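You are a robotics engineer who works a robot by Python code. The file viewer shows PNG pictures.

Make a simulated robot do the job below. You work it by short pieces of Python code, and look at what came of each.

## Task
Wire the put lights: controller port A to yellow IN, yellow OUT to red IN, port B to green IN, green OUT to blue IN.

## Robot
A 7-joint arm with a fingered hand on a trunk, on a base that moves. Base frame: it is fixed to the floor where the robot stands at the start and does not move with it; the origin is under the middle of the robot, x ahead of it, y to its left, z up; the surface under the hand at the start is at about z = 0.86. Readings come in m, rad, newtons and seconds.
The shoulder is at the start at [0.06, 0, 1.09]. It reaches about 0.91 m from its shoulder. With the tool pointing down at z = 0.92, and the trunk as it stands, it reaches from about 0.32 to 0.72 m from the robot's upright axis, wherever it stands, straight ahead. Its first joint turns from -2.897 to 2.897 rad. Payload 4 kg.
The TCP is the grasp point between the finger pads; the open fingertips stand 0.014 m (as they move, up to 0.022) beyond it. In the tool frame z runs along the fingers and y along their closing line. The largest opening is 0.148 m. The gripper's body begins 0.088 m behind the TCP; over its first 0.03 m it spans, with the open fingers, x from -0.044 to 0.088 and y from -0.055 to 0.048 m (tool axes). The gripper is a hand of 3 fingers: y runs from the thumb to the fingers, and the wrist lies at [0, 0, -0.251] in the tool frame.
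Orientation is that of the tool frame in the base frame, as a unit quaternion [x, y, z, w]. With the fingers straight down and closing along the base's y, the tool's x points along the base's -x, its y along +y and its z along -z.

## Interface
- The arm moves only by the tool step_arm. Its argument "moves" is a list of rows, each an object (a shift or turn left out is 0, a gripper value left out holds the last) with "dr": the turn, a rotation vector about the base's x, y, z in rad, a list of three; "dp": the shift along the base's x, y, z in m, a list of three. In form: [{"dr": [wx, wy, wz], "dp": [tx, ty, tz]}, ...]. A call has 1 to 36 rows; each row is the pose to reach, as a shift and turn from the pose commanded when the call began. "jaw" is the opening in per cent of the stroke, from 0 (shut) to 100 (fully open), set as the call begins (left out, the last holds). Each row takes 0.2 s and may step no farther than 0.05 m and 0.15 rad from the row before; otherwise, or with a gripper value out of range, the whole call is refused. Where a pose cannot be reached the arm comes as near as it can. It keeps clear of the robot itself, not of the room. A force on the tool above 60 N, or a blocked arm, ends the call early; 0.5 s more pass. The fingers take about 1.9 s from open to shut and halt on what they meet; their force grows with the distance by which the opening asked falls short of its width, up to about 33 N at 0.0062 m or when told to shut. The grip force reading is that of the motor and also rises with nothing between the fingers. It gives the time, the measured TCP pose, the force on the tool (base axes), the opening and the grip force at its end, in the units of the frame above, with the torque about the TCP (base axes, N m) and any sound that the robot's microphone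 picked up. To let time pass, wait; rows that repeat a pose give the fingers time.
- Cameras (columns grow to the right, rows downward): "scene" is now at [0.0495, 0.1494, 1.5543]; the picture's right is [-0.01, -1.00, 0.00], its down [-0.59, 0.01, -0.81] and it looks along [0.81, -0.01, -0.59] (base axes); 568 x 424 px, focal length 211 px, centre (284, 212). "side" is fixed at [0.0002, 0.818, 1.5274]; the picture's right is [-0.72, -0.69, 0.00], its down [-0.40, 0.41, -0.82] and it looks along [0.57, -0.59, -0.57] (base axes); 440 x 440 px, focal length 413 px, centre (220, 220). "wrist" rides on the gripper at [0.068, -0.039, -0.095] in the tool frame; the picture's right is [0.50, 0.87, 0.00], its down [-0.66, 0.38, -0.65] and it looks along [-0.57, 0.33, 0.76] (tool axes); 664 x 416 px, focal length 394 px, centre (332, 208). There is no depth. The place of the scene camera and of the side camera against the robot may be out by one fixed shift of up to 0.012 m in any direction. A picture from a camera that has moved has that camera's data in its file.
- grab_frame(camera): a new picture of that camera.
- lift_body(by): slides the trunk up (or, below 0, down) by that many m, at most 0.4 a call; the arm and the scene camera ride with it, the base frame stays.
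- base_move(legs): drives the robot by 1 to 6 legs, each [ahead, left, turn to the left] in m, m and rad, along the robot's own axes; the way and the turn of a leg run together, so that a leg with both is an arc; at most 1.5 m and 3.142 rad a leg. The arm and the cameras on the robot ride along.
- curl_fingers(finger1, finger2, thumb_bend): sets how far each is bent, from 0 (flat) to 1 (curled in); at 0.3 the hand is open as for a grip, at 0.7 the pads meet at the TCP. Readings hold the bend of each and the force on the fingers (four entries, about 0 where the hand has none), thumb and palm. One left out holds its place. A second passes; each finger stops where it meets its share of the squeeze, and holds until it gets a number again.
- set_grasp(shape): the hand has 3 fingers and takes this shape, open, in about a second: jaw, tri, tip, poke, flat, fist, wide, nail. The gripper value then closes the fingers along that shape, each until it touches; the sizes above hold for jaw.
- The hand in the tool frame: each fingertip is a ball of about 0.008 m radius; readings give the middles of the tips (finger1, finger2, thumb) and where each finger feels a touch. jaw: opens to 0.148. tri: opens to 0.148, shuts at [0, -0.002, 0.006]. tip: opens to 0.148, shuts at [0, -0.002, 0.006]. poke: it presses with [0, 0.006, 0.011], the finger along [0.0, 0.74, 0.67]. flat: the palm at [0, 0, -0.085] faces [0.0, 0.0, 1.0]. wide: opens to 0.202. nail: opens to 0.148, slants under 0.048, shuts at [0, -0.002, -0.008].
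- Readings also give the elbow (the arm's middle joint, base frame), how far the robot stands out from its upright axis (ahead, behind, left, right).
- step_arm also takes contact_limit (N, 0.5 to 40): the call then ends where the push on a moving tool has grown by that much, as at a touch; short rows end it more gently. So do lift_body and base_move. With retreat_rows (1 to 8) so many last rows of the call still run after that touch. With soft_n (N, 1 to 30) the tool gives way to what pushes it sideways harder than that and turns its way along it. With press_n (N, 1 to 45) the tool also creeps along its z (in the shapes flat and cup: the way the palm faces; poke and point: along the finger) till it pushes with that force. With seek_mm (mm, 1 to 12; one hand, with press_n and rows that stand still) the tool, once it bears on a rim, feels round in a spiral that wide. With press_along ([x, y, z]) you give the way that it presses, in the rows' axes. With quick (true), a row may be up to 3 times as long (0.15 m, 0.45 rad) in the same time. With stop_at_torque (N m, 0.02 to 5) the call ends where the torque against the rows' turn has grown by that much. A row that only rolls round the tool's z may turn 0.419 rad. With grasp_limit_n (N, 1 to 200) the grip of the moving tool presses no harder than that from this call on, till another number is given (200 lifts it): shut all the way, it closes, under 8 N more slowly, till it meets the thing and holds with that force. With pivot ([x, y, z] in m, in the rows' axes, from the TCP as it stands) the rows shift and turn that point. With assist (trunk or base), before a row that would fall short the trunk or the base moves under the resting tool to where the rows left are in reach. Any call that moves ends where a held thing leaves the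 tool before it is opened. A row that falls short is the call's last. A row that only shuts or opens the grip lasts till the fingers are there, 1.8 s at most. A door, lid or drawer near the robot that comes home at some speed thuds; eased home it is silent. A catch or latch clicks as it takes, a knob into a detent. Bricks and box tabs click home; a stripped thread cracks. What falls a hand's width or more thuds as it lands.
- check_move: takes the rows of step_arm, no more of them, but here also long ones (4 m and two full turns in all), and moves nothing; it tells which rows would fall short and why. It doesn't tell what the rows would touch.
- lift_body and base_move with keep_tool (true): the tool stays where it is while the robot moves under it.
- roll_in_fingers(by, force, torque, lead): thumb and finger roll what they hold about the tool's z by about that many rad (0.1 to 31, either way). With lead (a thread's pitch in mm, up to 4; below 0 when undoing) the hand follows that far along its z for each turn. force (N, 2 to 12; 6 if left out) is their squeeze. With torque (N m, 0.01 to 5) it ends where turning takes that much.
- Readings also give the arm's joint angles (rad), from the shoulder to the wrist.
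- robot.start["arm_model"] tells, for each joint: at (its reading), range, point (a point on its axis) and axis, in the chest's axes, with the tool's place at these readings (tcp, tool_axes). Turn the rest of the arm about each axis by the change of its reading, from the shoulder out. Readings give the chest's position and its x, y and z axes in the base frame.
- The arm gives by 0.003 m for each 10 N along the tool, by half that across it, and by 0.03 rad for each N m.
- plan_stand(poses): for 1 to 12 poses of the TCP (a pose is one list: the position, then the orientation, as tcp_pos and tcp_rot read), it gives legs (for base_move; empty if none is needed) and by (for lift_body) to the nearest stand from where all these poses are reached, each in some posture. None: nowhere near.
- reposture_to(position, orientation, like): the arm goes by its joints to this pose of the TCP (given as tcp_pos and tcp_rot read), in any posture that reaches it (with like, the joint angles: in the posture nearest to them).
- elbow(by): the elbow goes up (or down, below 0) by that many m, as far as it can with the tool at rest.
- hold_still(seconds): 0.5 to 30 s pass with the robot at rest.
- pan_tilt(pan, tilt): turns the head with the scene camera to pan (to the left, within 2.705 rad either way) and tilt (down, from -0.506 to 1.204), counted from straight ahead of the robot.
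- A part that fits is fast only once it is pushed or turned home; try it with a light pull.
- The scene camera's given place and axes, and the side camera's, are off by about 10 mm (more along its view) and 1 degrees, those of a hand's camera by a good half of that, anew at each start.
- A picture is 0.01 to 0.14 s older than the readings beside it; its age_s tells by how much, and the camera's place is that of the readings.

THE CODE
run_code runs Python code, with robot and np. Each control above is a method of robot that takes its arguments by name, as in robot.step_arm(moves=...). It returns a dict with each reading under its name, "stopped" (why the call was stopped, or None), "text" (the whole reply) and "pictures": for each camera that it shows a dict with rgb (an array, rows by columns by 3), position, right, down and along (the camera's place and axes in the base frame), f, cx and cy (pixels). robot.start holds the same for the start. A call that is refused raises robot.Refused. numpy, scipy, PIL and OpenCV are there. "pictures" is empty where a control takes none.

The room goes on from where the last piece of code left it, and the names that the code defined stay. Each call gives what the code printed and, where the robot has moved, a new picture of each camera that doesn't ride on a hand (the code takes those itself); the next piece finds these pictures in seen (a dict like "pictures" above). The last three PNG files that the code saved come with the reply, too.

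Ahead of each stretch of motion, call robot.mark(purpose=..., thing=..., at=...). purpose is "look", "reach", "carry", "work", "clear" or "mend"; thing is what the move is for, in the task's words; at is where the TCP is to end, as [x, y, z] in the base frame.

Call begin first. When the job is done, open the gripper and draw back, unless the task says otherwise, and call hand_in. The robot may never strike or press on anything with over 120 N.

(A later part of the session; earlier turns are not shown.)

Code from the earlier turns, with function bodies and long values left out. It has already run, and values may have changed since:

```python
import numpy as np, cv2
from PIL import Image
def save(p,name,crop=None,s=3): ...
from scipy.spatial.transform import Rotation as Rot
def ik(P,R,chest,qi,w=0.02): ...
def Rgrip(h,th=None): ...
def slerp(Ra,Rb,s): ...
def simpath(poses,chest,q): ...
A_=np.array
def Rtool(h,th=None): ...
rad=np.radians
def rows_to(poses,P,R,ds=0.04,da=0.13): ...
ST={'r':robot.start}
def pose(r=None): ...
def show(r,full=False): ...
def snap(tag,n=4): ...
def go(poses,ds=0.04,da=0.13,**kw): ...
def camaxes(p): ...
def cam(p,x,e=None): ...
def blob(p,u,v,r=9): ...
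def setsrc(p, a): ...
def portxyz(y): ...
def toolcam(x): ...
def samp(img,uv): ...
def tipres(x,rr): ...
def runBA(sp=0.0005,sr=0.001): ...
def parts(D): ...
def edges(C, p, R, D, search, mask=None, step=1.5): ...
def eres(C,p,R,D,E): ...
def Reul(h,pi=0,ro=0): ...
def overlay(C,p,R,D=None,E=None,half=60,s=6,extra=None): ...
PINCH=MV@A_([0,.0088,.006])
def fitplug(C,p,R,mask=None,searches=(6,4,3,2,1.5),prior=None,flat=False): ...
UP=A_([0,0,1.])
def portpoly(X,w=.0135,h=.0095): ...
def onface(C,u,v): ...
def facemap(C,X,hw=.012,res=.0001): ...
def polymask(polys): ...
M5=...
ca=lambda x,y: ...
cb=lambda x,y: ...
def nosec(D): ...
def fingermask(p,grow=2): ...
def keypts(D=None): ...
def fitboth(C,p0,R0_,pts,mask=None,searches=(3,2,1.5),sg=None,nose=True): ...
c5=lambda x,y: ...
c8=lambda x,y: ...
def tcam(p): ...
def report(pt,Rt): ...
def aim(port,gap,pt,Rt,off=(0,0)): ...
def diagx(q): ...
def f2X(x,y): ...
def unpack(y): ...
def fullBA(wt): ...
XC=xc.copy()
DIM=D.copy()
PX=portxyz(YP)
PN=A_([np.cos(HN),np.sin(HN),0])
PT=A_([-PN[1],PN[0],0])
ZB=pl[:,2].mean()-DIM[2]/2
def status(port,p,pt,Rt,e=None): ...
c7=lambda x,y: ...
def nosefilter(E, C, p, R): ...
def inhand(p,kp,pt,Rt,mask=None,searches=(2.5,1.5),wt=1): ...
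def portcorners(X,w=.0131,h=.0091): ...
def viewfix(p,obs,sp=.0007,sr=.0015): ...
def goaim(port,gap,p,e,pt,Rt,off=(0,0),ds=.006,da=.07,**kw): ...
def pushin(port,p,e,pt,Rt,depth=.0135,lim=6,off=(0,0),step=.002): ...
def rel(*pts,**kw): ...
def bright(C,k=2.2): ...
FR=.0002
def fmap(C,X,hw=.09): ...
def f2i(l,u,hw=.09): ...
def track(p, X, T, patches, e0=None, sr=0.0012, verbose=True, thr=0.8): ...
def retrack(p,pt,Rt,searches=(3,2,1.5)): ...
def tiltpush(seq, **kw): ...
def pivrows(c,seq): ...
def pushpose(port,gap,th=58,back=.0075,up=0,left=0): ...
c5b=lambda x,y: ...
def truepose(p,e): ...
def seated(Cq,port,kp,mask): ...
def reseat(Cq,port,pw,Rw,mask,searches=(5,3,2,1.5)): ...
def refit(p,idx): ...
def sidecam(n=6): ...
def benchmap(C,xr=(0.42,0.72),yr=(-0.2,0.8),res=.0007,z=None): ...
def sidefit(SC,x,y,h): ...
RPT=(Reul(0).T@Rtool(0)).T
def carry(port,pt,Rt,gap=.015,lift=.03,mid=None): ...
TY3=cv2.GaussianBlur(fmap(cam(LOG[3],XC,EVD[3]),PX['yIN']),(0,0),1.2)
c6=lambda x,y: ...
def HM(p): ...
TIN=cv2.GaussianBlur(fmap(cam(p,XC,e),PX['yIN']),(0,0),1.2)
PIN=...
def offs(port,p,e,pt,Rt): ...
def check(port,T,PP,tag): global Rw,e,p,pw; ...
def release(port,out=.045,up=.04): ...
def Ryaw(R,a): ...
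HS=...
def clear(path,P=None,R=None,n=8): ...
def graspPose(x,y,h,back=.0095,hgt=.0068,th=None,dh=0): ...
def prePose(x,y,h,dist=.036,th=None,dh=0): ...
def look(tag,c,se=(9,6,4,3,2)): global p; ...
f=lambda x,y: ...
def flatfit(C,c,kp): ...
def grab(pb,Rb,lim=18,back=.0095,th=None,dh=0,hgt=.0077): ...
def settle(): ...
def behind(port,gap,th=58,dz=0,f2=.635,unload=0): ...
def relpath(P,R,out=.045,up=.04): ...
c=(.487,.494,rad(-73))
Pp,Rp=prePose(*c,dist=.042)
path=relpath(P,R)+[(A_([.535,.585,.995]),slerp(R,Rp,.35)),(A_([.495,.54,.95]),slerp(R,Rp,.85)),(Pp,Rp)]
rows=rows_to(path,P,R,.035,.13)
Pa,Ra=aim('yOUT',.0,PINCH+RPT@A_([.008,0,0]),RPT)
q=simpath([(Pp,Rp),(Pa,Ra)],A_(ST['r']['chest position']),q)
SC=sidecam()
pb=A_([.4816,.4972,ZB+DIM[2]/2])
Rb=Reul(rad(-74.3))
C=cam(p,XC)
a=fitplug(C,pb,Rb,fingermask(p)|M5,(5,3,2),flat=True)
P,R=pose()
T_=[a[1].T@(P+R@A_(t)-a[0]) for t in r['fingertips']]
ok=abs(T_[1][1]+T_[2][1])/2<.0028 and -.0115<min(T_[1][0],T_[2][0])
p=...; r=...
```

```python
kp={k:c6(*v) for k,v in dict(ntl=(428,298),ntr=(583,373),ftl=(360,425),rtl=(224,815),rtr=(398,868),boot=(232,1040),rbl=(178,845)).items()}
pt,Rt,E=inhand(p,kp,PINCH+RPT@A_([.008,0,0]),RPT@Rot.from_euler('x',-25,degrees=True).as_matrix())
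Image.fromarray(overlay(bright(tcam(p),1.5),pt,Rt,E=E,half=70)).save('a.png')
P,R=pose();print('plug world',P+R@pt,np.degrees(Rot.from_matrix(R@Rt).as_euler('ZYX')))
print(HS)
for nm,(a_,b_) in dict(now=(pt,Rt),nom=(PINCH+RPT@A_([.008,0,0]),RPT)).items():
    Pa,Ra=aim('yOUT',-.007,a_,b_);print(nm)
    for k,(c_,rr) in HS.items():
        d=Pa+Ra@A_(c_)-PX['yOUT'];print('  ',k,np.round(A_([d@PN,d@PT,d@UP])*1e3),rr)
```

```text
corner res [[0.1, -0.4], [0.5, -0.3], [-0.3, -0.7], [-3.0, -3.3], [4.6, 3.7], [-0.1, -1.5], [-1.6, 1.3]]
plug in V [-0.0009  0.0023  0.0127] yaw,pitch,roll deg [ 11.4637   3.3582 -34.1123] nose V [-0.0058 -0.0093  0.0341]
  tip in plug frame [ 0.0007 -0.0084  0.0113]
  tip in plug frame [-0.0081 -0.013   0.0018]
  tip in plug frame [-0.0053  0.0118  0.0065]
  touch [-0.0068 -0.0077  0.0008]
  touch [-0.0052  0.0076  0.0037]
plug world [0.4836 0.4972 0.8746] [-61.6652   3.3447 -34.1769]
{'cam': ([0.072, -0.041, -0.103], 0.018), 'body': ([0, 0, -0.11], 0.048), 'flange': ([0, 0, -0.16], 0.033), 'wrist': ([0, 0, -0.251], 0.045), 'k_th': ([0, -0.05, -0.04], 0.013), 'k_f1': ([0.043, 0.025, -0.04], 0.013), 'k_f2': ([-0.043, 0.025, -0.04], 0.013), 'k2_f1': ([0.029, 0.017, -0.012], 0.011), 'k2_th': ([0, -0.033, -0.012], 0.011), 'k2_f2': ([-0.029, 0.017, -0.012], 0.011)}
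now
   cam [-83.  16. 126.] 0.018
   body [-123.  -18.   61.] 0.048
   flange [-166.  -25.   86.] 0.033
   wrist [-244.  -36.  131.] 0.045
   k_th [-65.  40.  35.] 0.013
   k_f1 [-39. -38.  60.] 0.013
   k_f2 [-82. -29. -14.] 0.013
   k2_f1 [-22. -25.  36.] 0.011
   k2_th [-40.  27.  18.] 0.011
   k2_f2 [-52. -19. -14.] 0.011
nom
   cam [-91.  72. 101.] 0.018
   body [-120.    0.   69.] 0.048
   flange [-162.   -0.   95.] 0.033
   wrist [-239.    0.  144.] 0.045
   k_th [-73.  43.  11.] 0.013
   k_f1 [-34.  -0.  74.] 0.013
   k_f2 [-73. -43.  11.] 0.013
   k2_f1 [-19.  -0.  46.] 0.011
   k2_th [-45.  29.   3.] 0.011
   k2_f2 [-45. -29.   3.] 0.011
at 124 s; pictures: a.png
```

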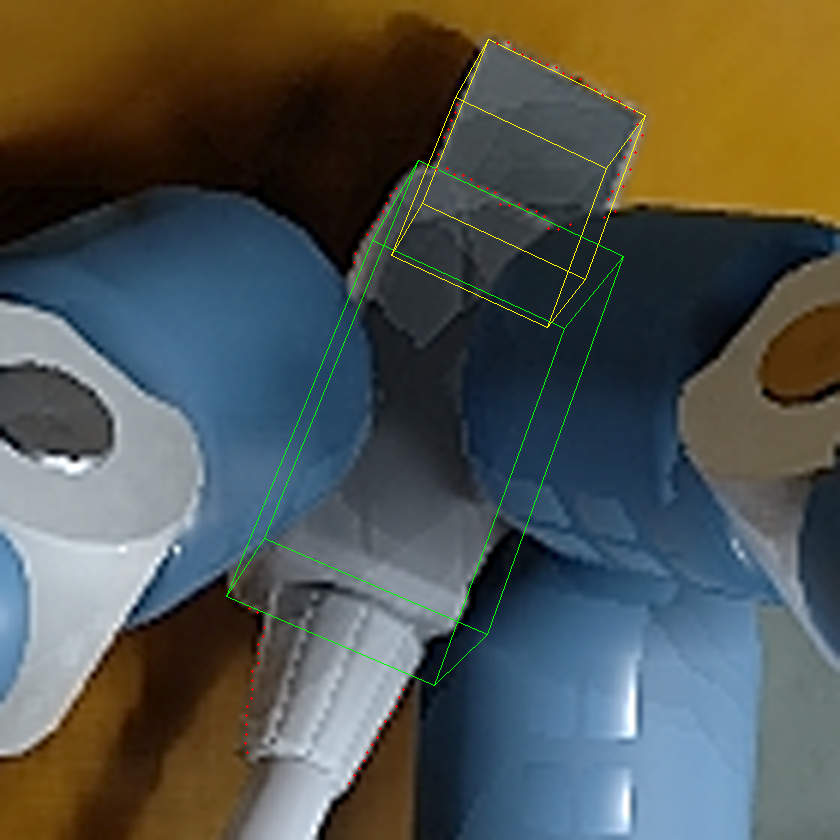

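```python
P,R=pose()
robot.mark(purpose='mend',thing='plug for yellow OUT',at=(P-UP*.0024).tolist())
r=go([(P-UP*.0024,R),(P-UP*.0024,R)],ds=.006,jaw=14,grasp_limit_n=18);print(r['fingertips'],r.get('touch'))
settle();p=snap('even c1b',4);save(bright(p,1.5),'a.png',(255,70,415,265),6)
C=cam(p,XC);a=fitplug(C,A_([.483,.498,ZB+DIM[2]/2]),Reul(rad(-72)),fingermask(p)|M5,(8,5,3,2),flat=True);print(a[0],np.degrees(Rot.from_matrix(a[1]).as_euler('ZYX')),a[3])
Image.fromarray(overlay(bright(C,1.5),a[0],a[1],E=a[2],half=70)).save('b.png')
P,R=pose();T_=[a[1].T@(P+R@A_(t)-a[0]) for t in r['fingertips']];print(T_)
```

```text
{'stopped': None, 'clock': 124.7, 'tcp_pos': [0.4794, 0.5053, 0.8799], 'wrist_force': [-0.6, 0.6, 0.6], 'wrist_torque': [0.01, -0.02, 0.01], 'bend': [0.67, 0.7, 0.65], 'finger forces': [0.0, 0.1, 0.1, 0.0, 0.3, 0.1], 'joint angles': [0.127, 0.079, 0.318, 1.993, -1.131, 1.243, 3.009]}
{"joints allow a turn about the tool's z of": [0.0, -5.934]}
[[0.0111, 0.0048, 0.0062], [-0.0054, 0.0122, 0.0025], [-0.0001, -0.0185, 0.006]] None
[0.485  0.4997 0.8749] [-78.1006  -0.005   -0.1261] 0.7308553141951193
[array([ 0.0049, -0.0019,  0.0119]), array([-0.0026, -0.0173,  0.0048]), array([-0.0078,  0.0116, -0.0061])]
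at 125 s; pictures: scene, side, a.png, b.png
```

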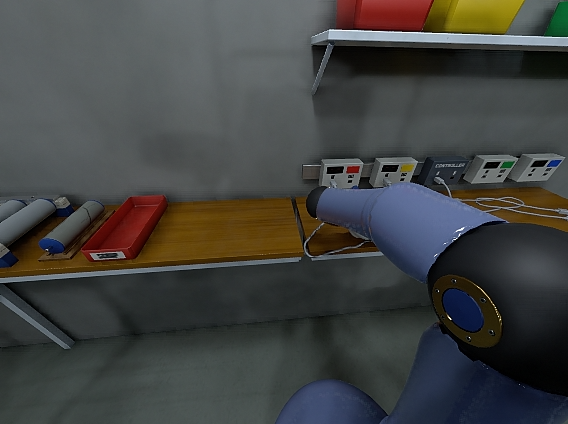

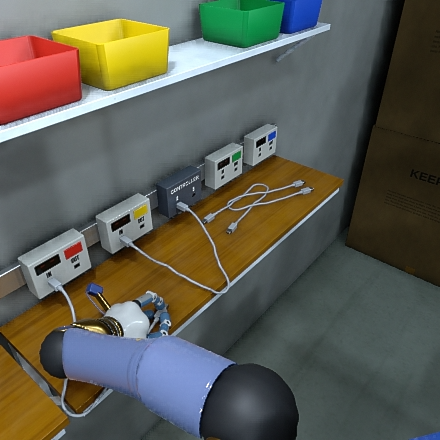

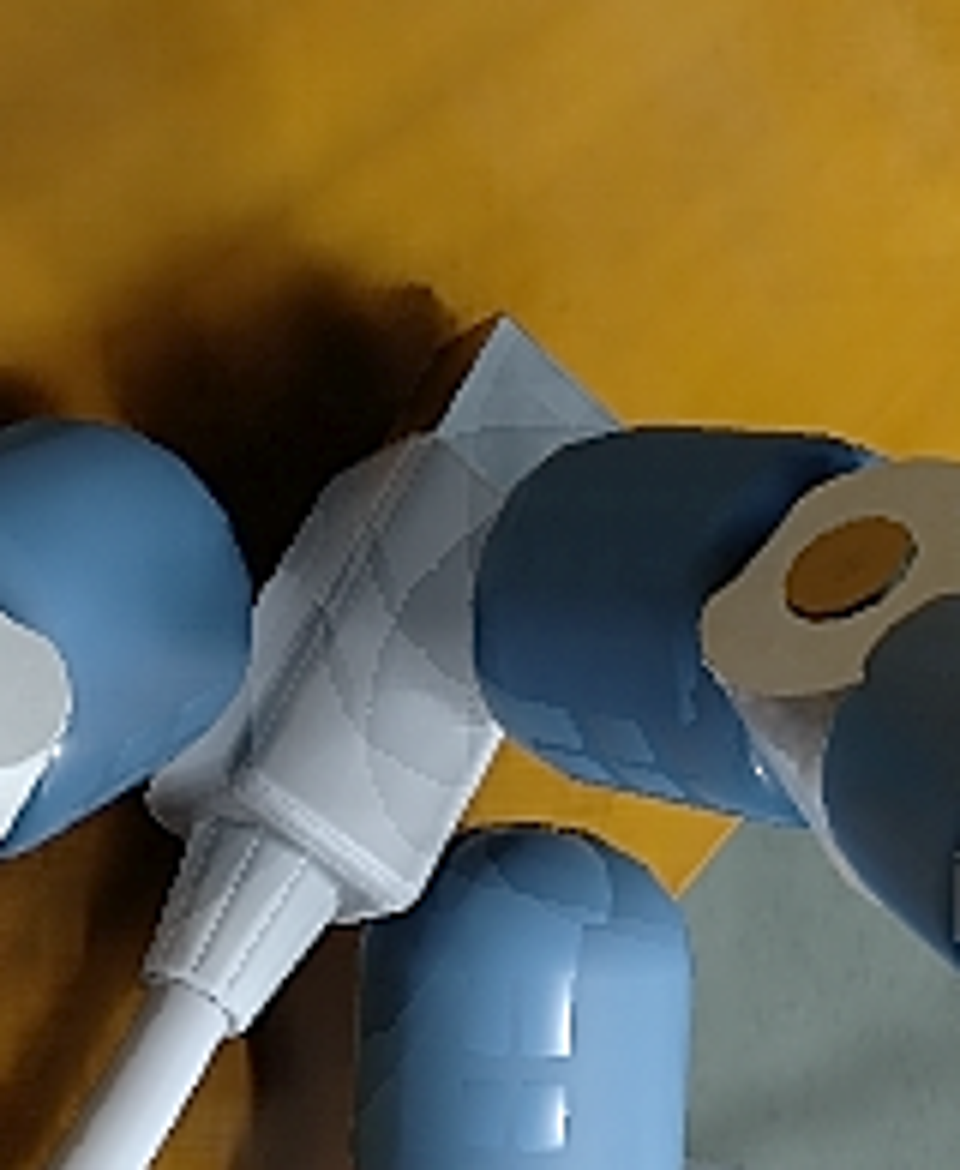

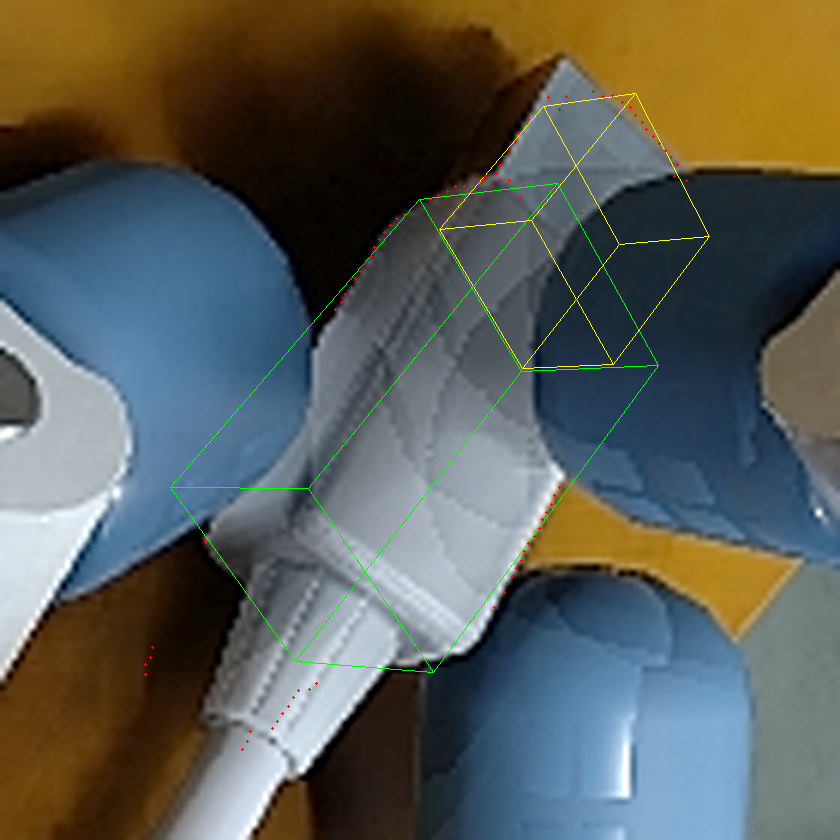

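```python
g=robot.grab_frame(camera='wrist');print(g['text'][:900]);print(list(g.keys()))
p=snap('even c1b2',4);save(bright(p,1.5),'a.png',(255,70,415,265),6)
```

```text
taken
['stopped', 'text', 'taken', 'pictures']
at 125 s; pictures: a.png
```

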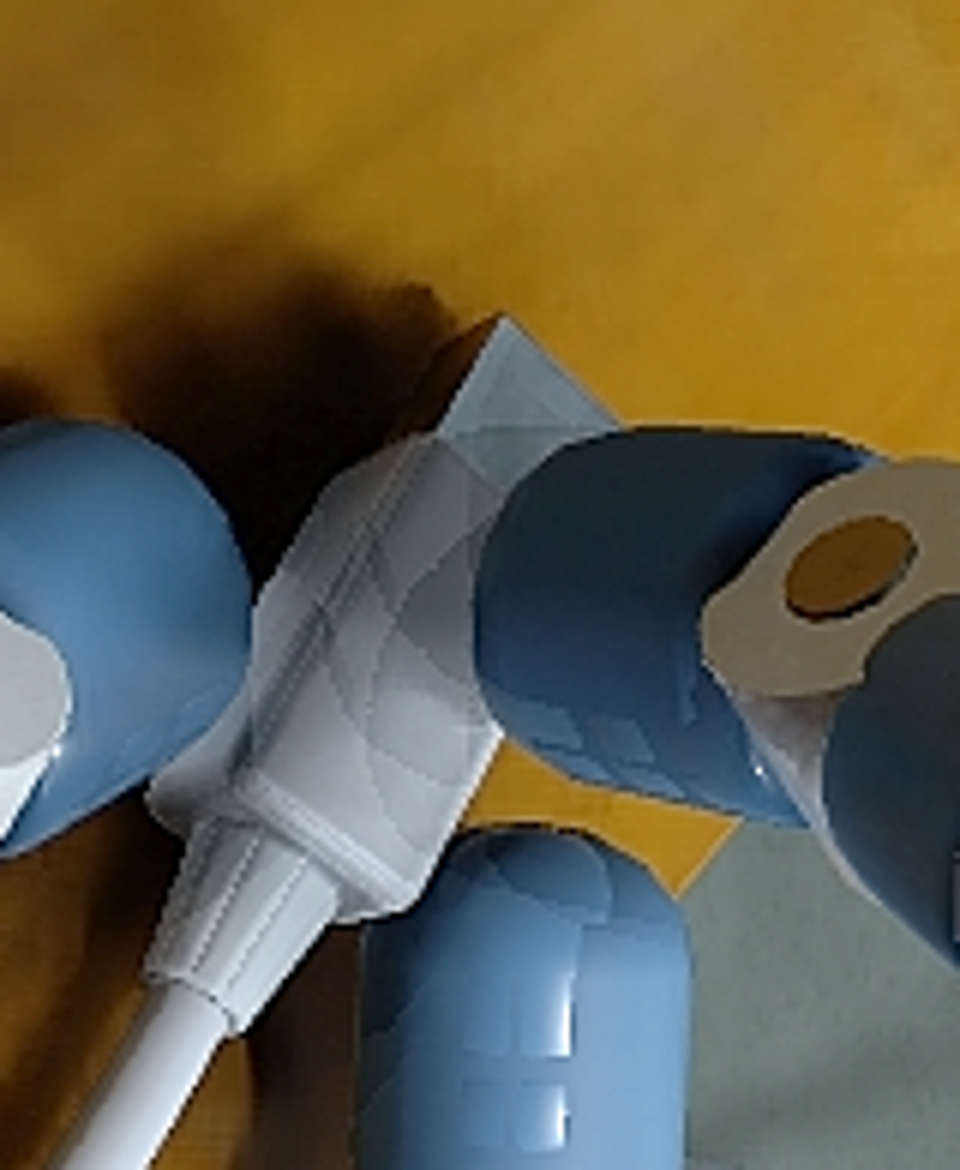

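```python
P,R=pose()
r=go([(P+UP*.0006,R)]*4,ds=.006,jaw=16.5);print(r['fingertips'],r.get('touch'))
settle();p=snap('even c1b3',4);save(bright(p,1.5),'a.png',(255,70,415,265),6)
C=cam(p,XC);a=fitplug(C,A_([.483,.498,ZB+DIM[2]/2]),Reul(rad(-70)),fingermask(p)|M5,(8,5,3,2),flat=True);print(a[0],np.degrees(Rot.from_matrix(a[1]).as_euler('ZYX')),a[3])
Image.fromarray(overlay(bright(C,1.5),a[0],a[1],E=a[2],half=70)).save('b.png')
P,R=pose();T_=[a[1].T@(P+R@A_(t)-a[0]) for t in r['fingertips']];print(T_)
```

```text
{'stopped': None, 'clock': 126.5, 'tcp_pos': [0.4801, 0.5067, 0.8811], 'wrist_force': [-1.3, 0.1, 3.8], 'wrist_torque': [-0.03, -0.03, 0.0], 'bend': [0.63, 0.64, 0.63], 'finger forces': [0.1, 0.0, 0.0, 0.1, 3.3, 0.0], 'joint angles': [0.127, 0.075, 0.318, 1.993, -1.129, 1.244, 3.007]}
{'mean force': [-0.64, -0.57, 2.3], 'touch': [None, None, [-0.0049, -0.0237, 0.0145]], "joints allow a turn about the tool's z of": [0.0, -5.934]}
[[0.0179, 0.0097, 0.0055], [-0.0164, 0.0093, 0.0061], [0.0, -0.0225, 0.0064]] [None, None, [-0.0049, -0.0237, 0.0145]]
[0.4844 0.4965 0.8685] [-66.6664  -0.7271   0.1306] 0.16900966474297507
[array([ 0.0046, -0.001 ,  0.0269]), array([-0.0128, -0.016 ,  0.0015]), array([-0.0094,  0.0196, -0.0002])]
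at 126 s; pictures: scene, side, a.png, b.png
```

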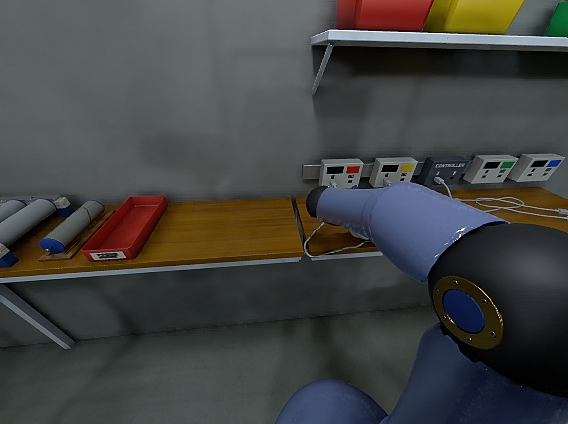

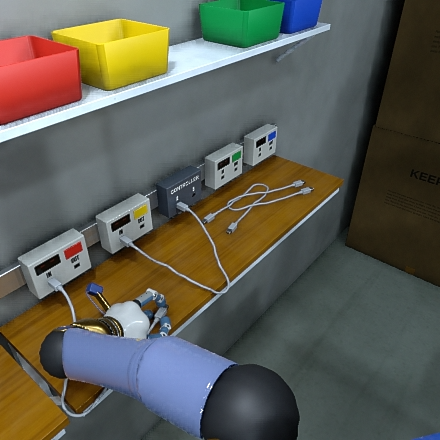

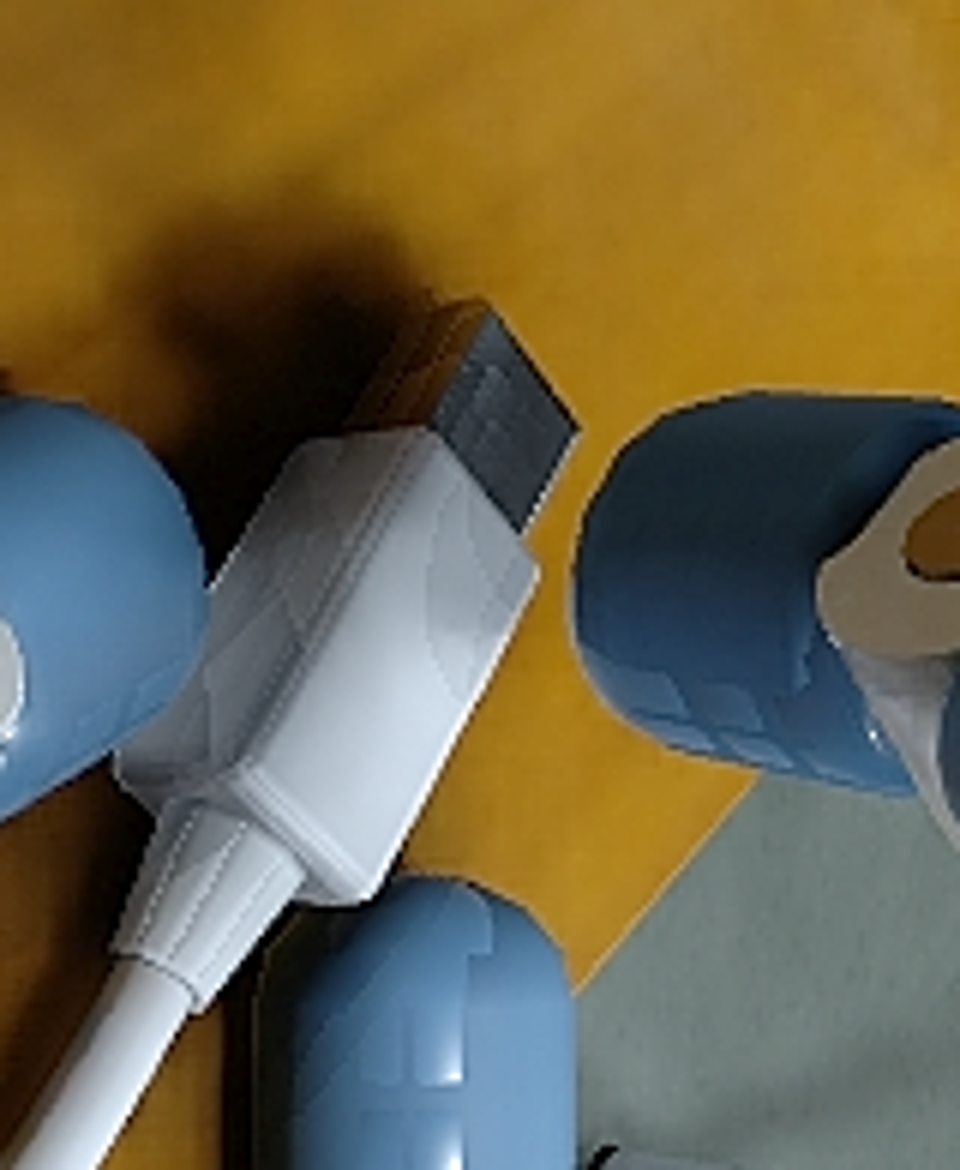

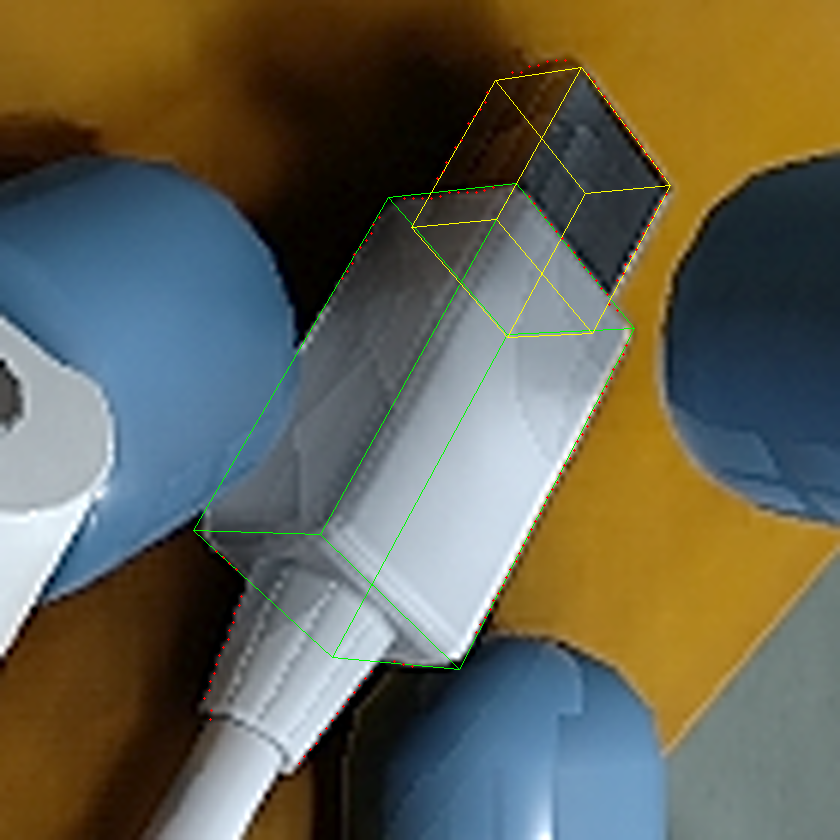

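```python
pb,Rb=a[0],Reul(rad(-66.7))
Pg,Rg=graspPose(pb[0],pb[1],rad(-66.7),back=.0085,hgt=.0075)
robot.mark(purpose='reach',thing='plug for yellow OUT',at=Pg.tolist())
r=go([(Pg,Rg)],ds=.004,da=.06,grasp_limit_n=18)
P,R=pose();print(Pg,[Rb.T@(P+R@A_(t)-pb) for t in r['fingertips']],r.get('touch'))
r=robot.curl_fingers(finger1=0.70,finger2=0.725,thumb_bend=0.672);show(r);print(r['fingertips'],r.get('touch'))
settle();p=snap('shut c1b2',6);save(bright(p,1.5),'b.png',(255,70,415,265),6)
```

```text
{'stopped': None, 'clock': 127.2, 'tcp_pos': [0.48, 0.5036, 0.8818], 'wrist_force': [-0.2, -0.3, 3.2], 'wrist_torque': [0.02, -0.04, -0.01], 'bend': [0.63, 0.64, 0.63], 'finger forces': [0.0, 0.0, 0.0, 0.1, 3.0, 0.0], 'joint angles': [0.147, 0.005, 0.304, 2.072, -1.164, 1.114, 2.96]}
{'touch': [None, None, [-0.0051, -0.0246, 0.0149]], "joints allow a turn about the tool's z of": [0.0, -5.934]}
[0.4811 0.504  0.8814] [array([ 0.0077, -0.0016,  0.0266]), array([-0.0081, -0.0174,  0.0019]), array([-0.0088,  0.0184,  0.0005])] [None, None, [-0.0051, -0.0246, 0.0149]]
{'stopped': None, 'clock': 129.0, 'tcp_pos': [0.4795, 0.5021, 0.8807], 'wrist_force': [0.5, 0.4, 1.0], 'wrist_torque': [0.03, -0.04, -0.02], 'bend': [0.7, 0.67, 0.68], 'finger forces': [0.0, 4.1, 0.0, 0.1, 5.0, 0.0], 'joint angles': [0.148, 0.005, 0.302, 2.072, -1.164, 1.11, 2.958]}
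{'mean force': [-0.47, 0.29, 0.93], 'touch': [None, [-0.0074, 0.0023, 0.0081], [-0.0033, -0.0132, 0.0099]]}
[[0.0061, 0.0037, 0.0057], [-0.011, 0.008, 0.0066], [-0.0001, -0.0173, 0.0093]] [None, [-0.0074, 0.0023, 0.0081], [-0.0033, -0.0132, 0.0099]]
at 129 s; pictures: scene, side, b.png
```

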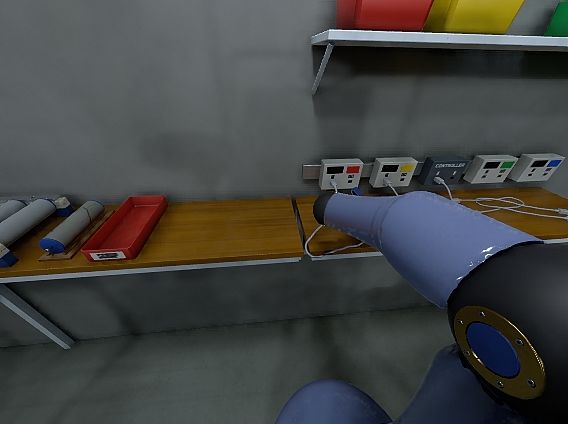

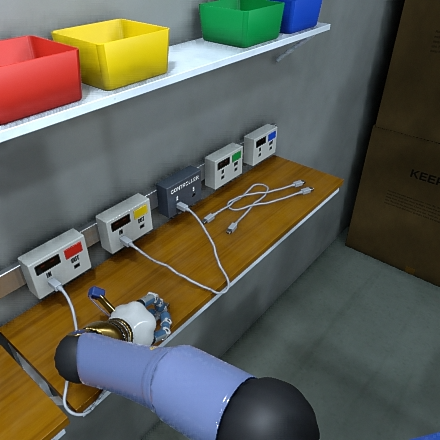

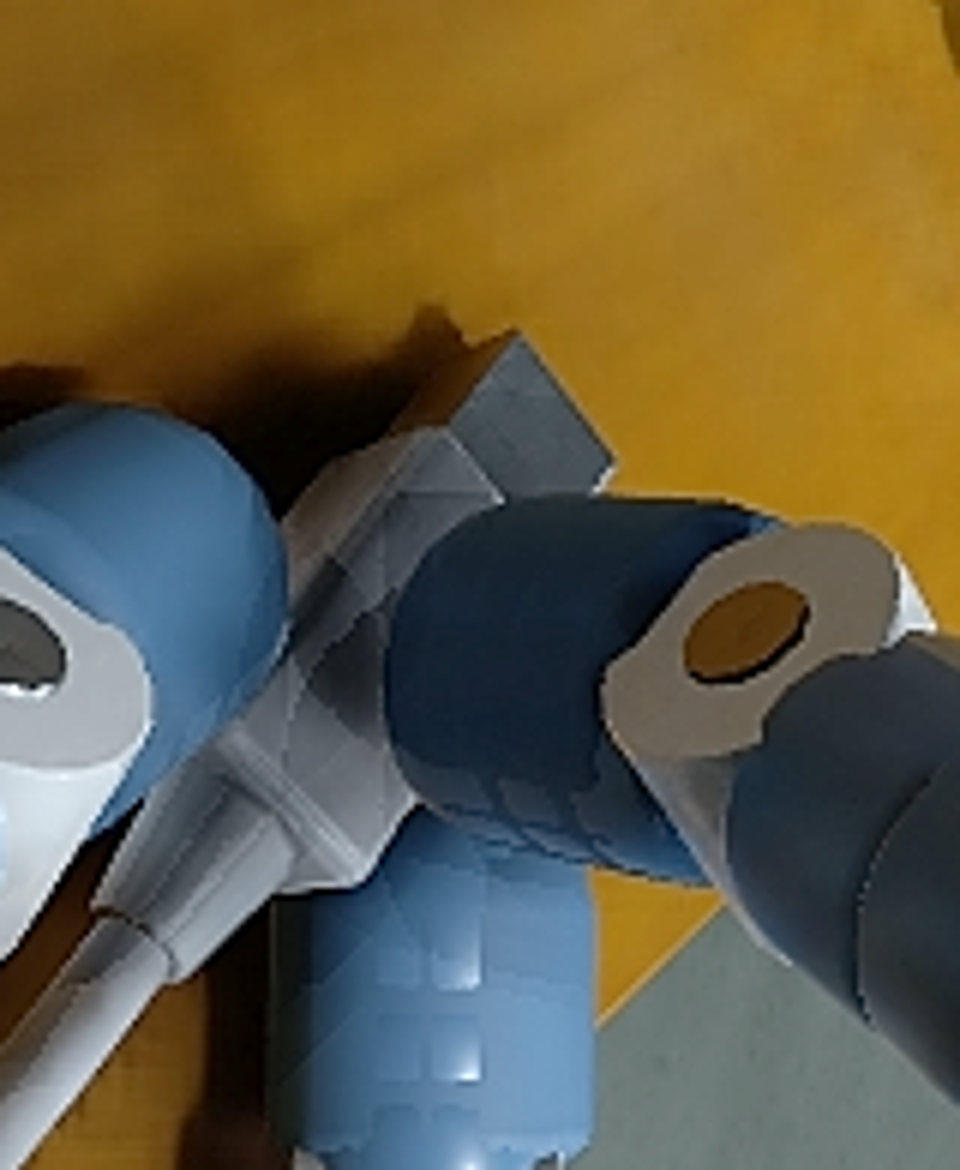

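```python
kp={k:c6(*v) for k,v in dict(ntl=(517,332),ntr=(614,467),ftl=(443,430),fbl=(335,462),rtl=(225,748),rtr=(366,871),boot=(132,942)).items()}
pt,Rt,E=inhand(p,kp,PINCH+RPT@A_([.008,0,0]),RPT)
Image.fromarray(overlay(bright(tcam(p),1.5),pt,Rt,E=E,half=70)).save('a.png')
print(PIN,FR,TIN.shape,TY3.shape)
nz=lambda T:np.clip((T-T.min())/(T.max()-T.min())*255,0,255).astype(np.uint8)
Image.fromarray(np.hstack([nz(TIN),nz(TY3)])).save('b.png')
SC=sidecam();Image.fromarray(benchmap(SC,(0.40,0.72),(0.2,0.8),res=.0005)).save('c.png')
```

```text
corner res [[0.6, 0.1], [0.2, -1.4], [-0.0, -0.7], [-0.4, -0.2], [-0.5, -4.1], [0.2, 2.0], [2.3, 0.3]]
plug in V [-0.0001  0.0043  0.0172] yaw,pitch,roll deg [-1.9427  0.1413 -8.7925] nose V [ 0.0008 -0.0088  0.0382]
  tip in plug frame [-0.0037 -0.0028  0.0155]
  tip in plug frame [-0.0092 -0.0134  0.0025]
  tip in plug frame [-0.0095  0.0143  0.0026]
  touch [-0.008  -0.0066  0.003 ]
  touch [-0.0092  0.0094  0.0009]
[(0.006, 0.0045, 0.004, 0.003), (-0.006, 0.0045, 0.004, 0.003), (0, 0.0185, 0.008, 0.009), (0.021, 0.031, 0.005, 0.005), (-0.029, 0.031, 0.005, 0.005), (-0.029, 0.051, 0.005, 0.005), (0.0065, 0.045, 0.007, 0.005), (-0.0145, 0.045, 0.007, 0.005)] 0.0002 (900, 900) (900, 900)
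at 129 s; pictures: a.png, b.png, c.png
```

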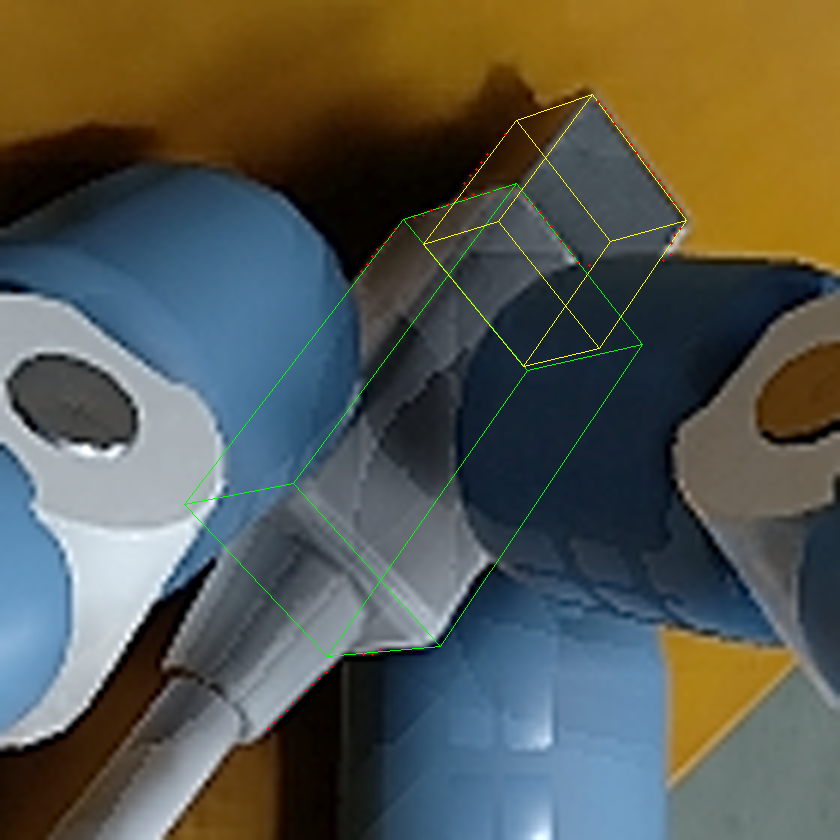

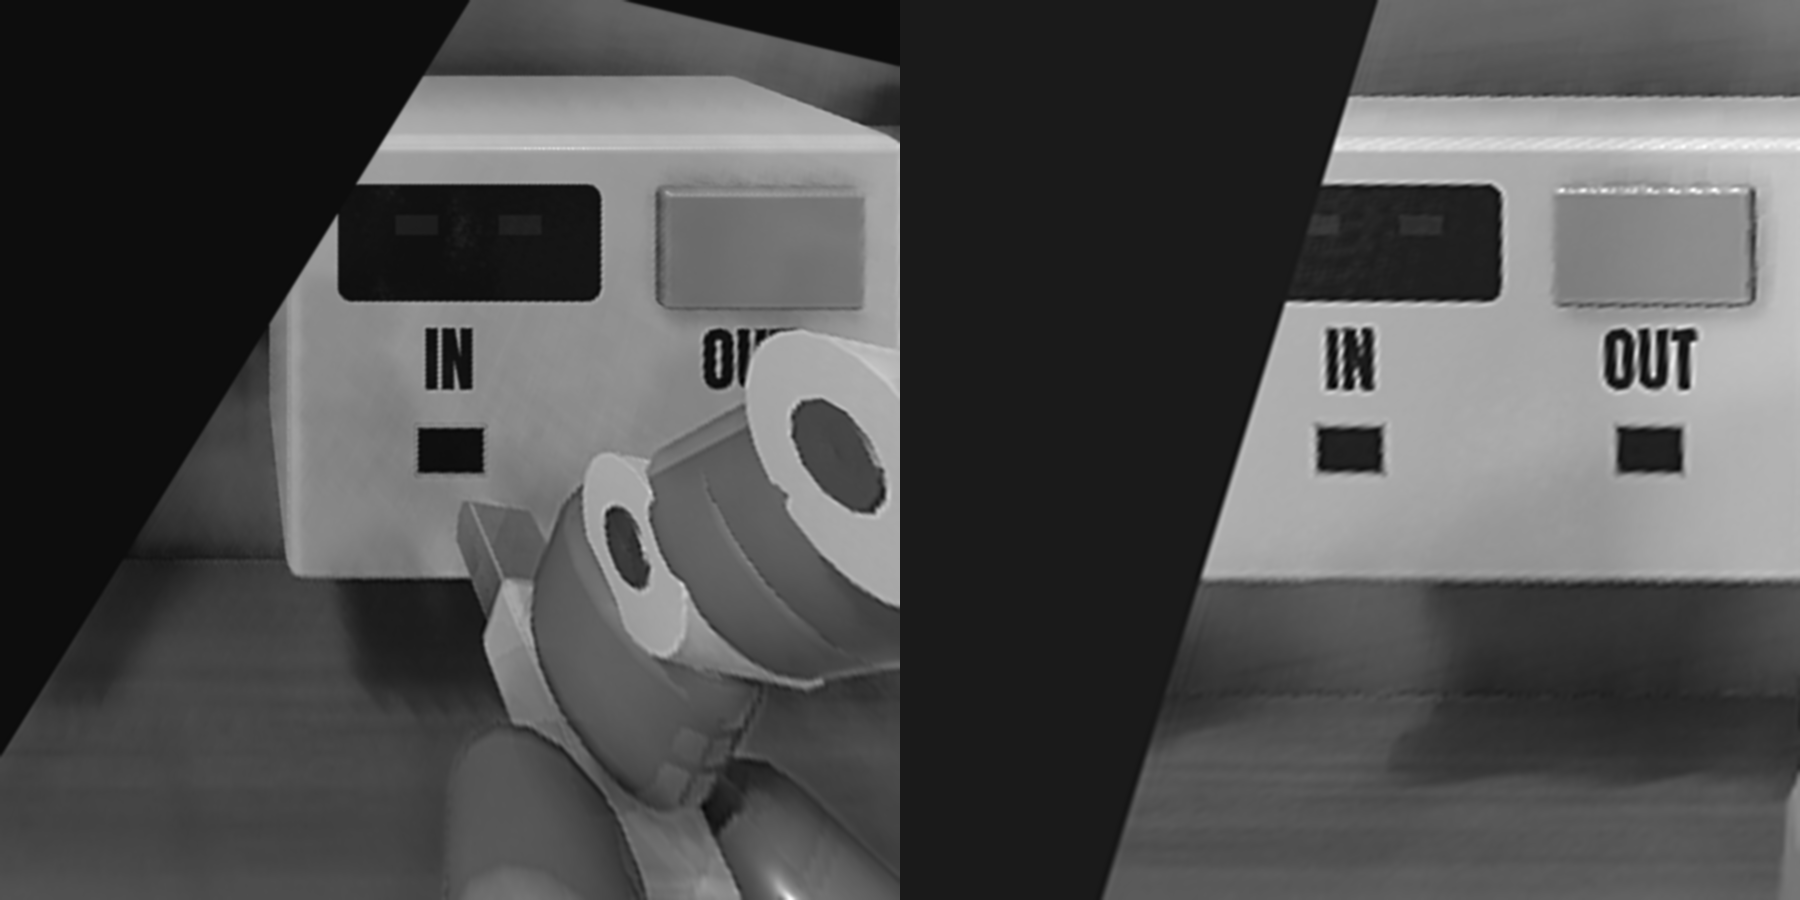

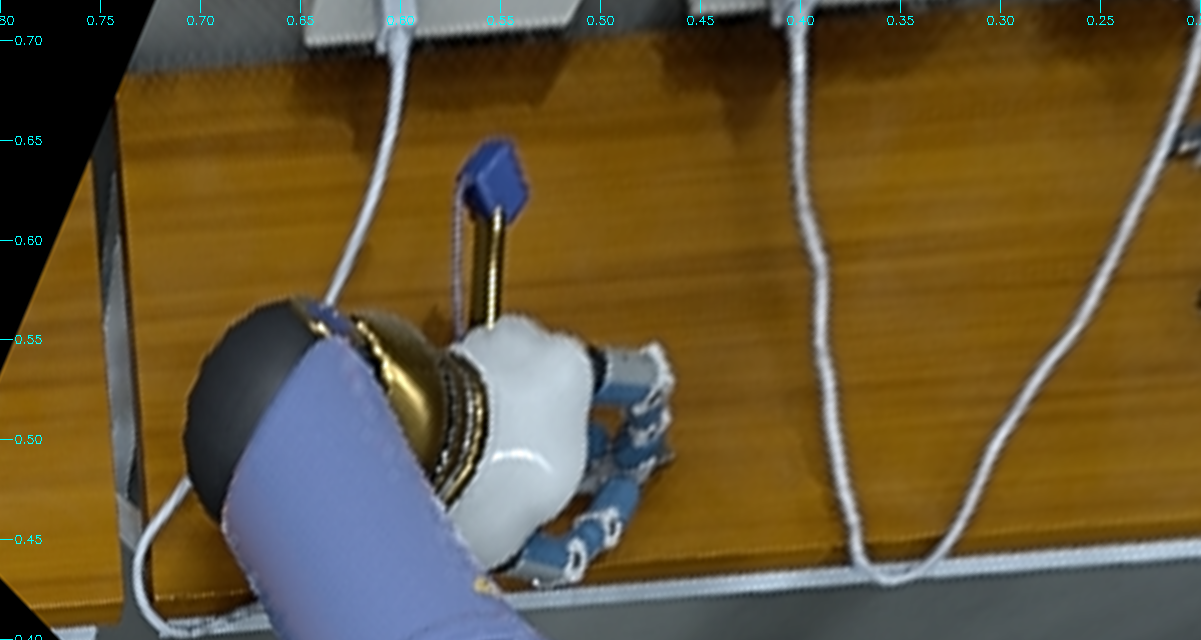

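```python
P,R=pose();Pa,Ra=aim('yOUT',.015,pt,Rt);print(Pa)
mid=[(A_([.503,.465,.957]),slerp(R,Ra,.4)),(A_([.552,.402,.972]),slerp(R,Ra,.82))]
path=carry('yOUT',pt,Rt,mid=mid);clear(path,P,R)
robot.mark(purpose='carry',thing='plug to yellow OUT',at=Pa.tolist())
r=go(path,ds=.028,da=.12);print(r['fingertips'],r.get('touch'))
settle();p=snap('pre yOUT',8)
save(p,'a.png',None,2)
save(bright(p,1.5),'b.png',(255,70,415,265),6)
PY=[(-.054,.0045,.004,.003),(-.066,.0045,.004,.003),(-.06,.0185,.011,.008),(-.029,.031,.005,.005),(-.029,.051,.005,.005),(-.0145,.045,.007,.005),(0,.0185,.008,.008)]
e=track(p,PX['yIN'],TY3,PY)
Image.fromarray(nz(fmap(cam(p,XC,e),PX['yOUT']))).save('c.png')
```

```text
[0.6141 0.3846 0.9566]
every row is in reach
fingertips at the last pose, as now bent (base frame): [[0.624, 0.386, 0.961], [0.619, 0.375, 0.947], [0.616, 0.402, 0.948]]
clearance mm {'cam': 110, 'body': 95, 'flange': 155, 'wrist': 205, 'k_th': 85, 'k_f1': 46, 'k_f2': 83, 'k2_f1': 31, 'k2_th': 58, 'k2_f2': 57}
{'stopped': None, 'clock': 132.5, 'tcp_pos': [0.6158, 0.3845, 0.9572], 'wrist_force': [0.3, -0.4, 0.4], 'wrist_torque': [0.01, -0.02, -0.01], 'bend': [0.7, 0.67, 0.68], 'finger forces': [0.0, 4.3, 0.0, 0.0, 4.3, 0.0], 'joint angles': [-1.587, -0.609, -1.831, 1.449, 0.089, 0.672, 0.405]}
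{'touch': [None, [-0.0087, 0.0015, 0.008], [-0.0025, -0.0116, 0.0081]], "joints allow a turn about the tool's z of": [2.967, -4.189]}
[[0.0061, 0.0037, 0.0057], [-0.0112, 0.007, 0.0076], [-0.0001, -0.0173, 0.0093]] [None, [-0.0087, 0.0015, 0.008], [-0.0025, -0.0116, 0.0081]]
track [0.99, 0.99, 0.96, 0.99, 0.5, 0.0, 0.0] e [-0.     -0.0004 -0.0002  0.0004 -0.0001 -0.    ] res [-0.2 -1.1 -0.5 -0.9  0.6  2.6  0.   0.1]
at 134 s; pictures: scene, side, a.png, b.png, c.png
```

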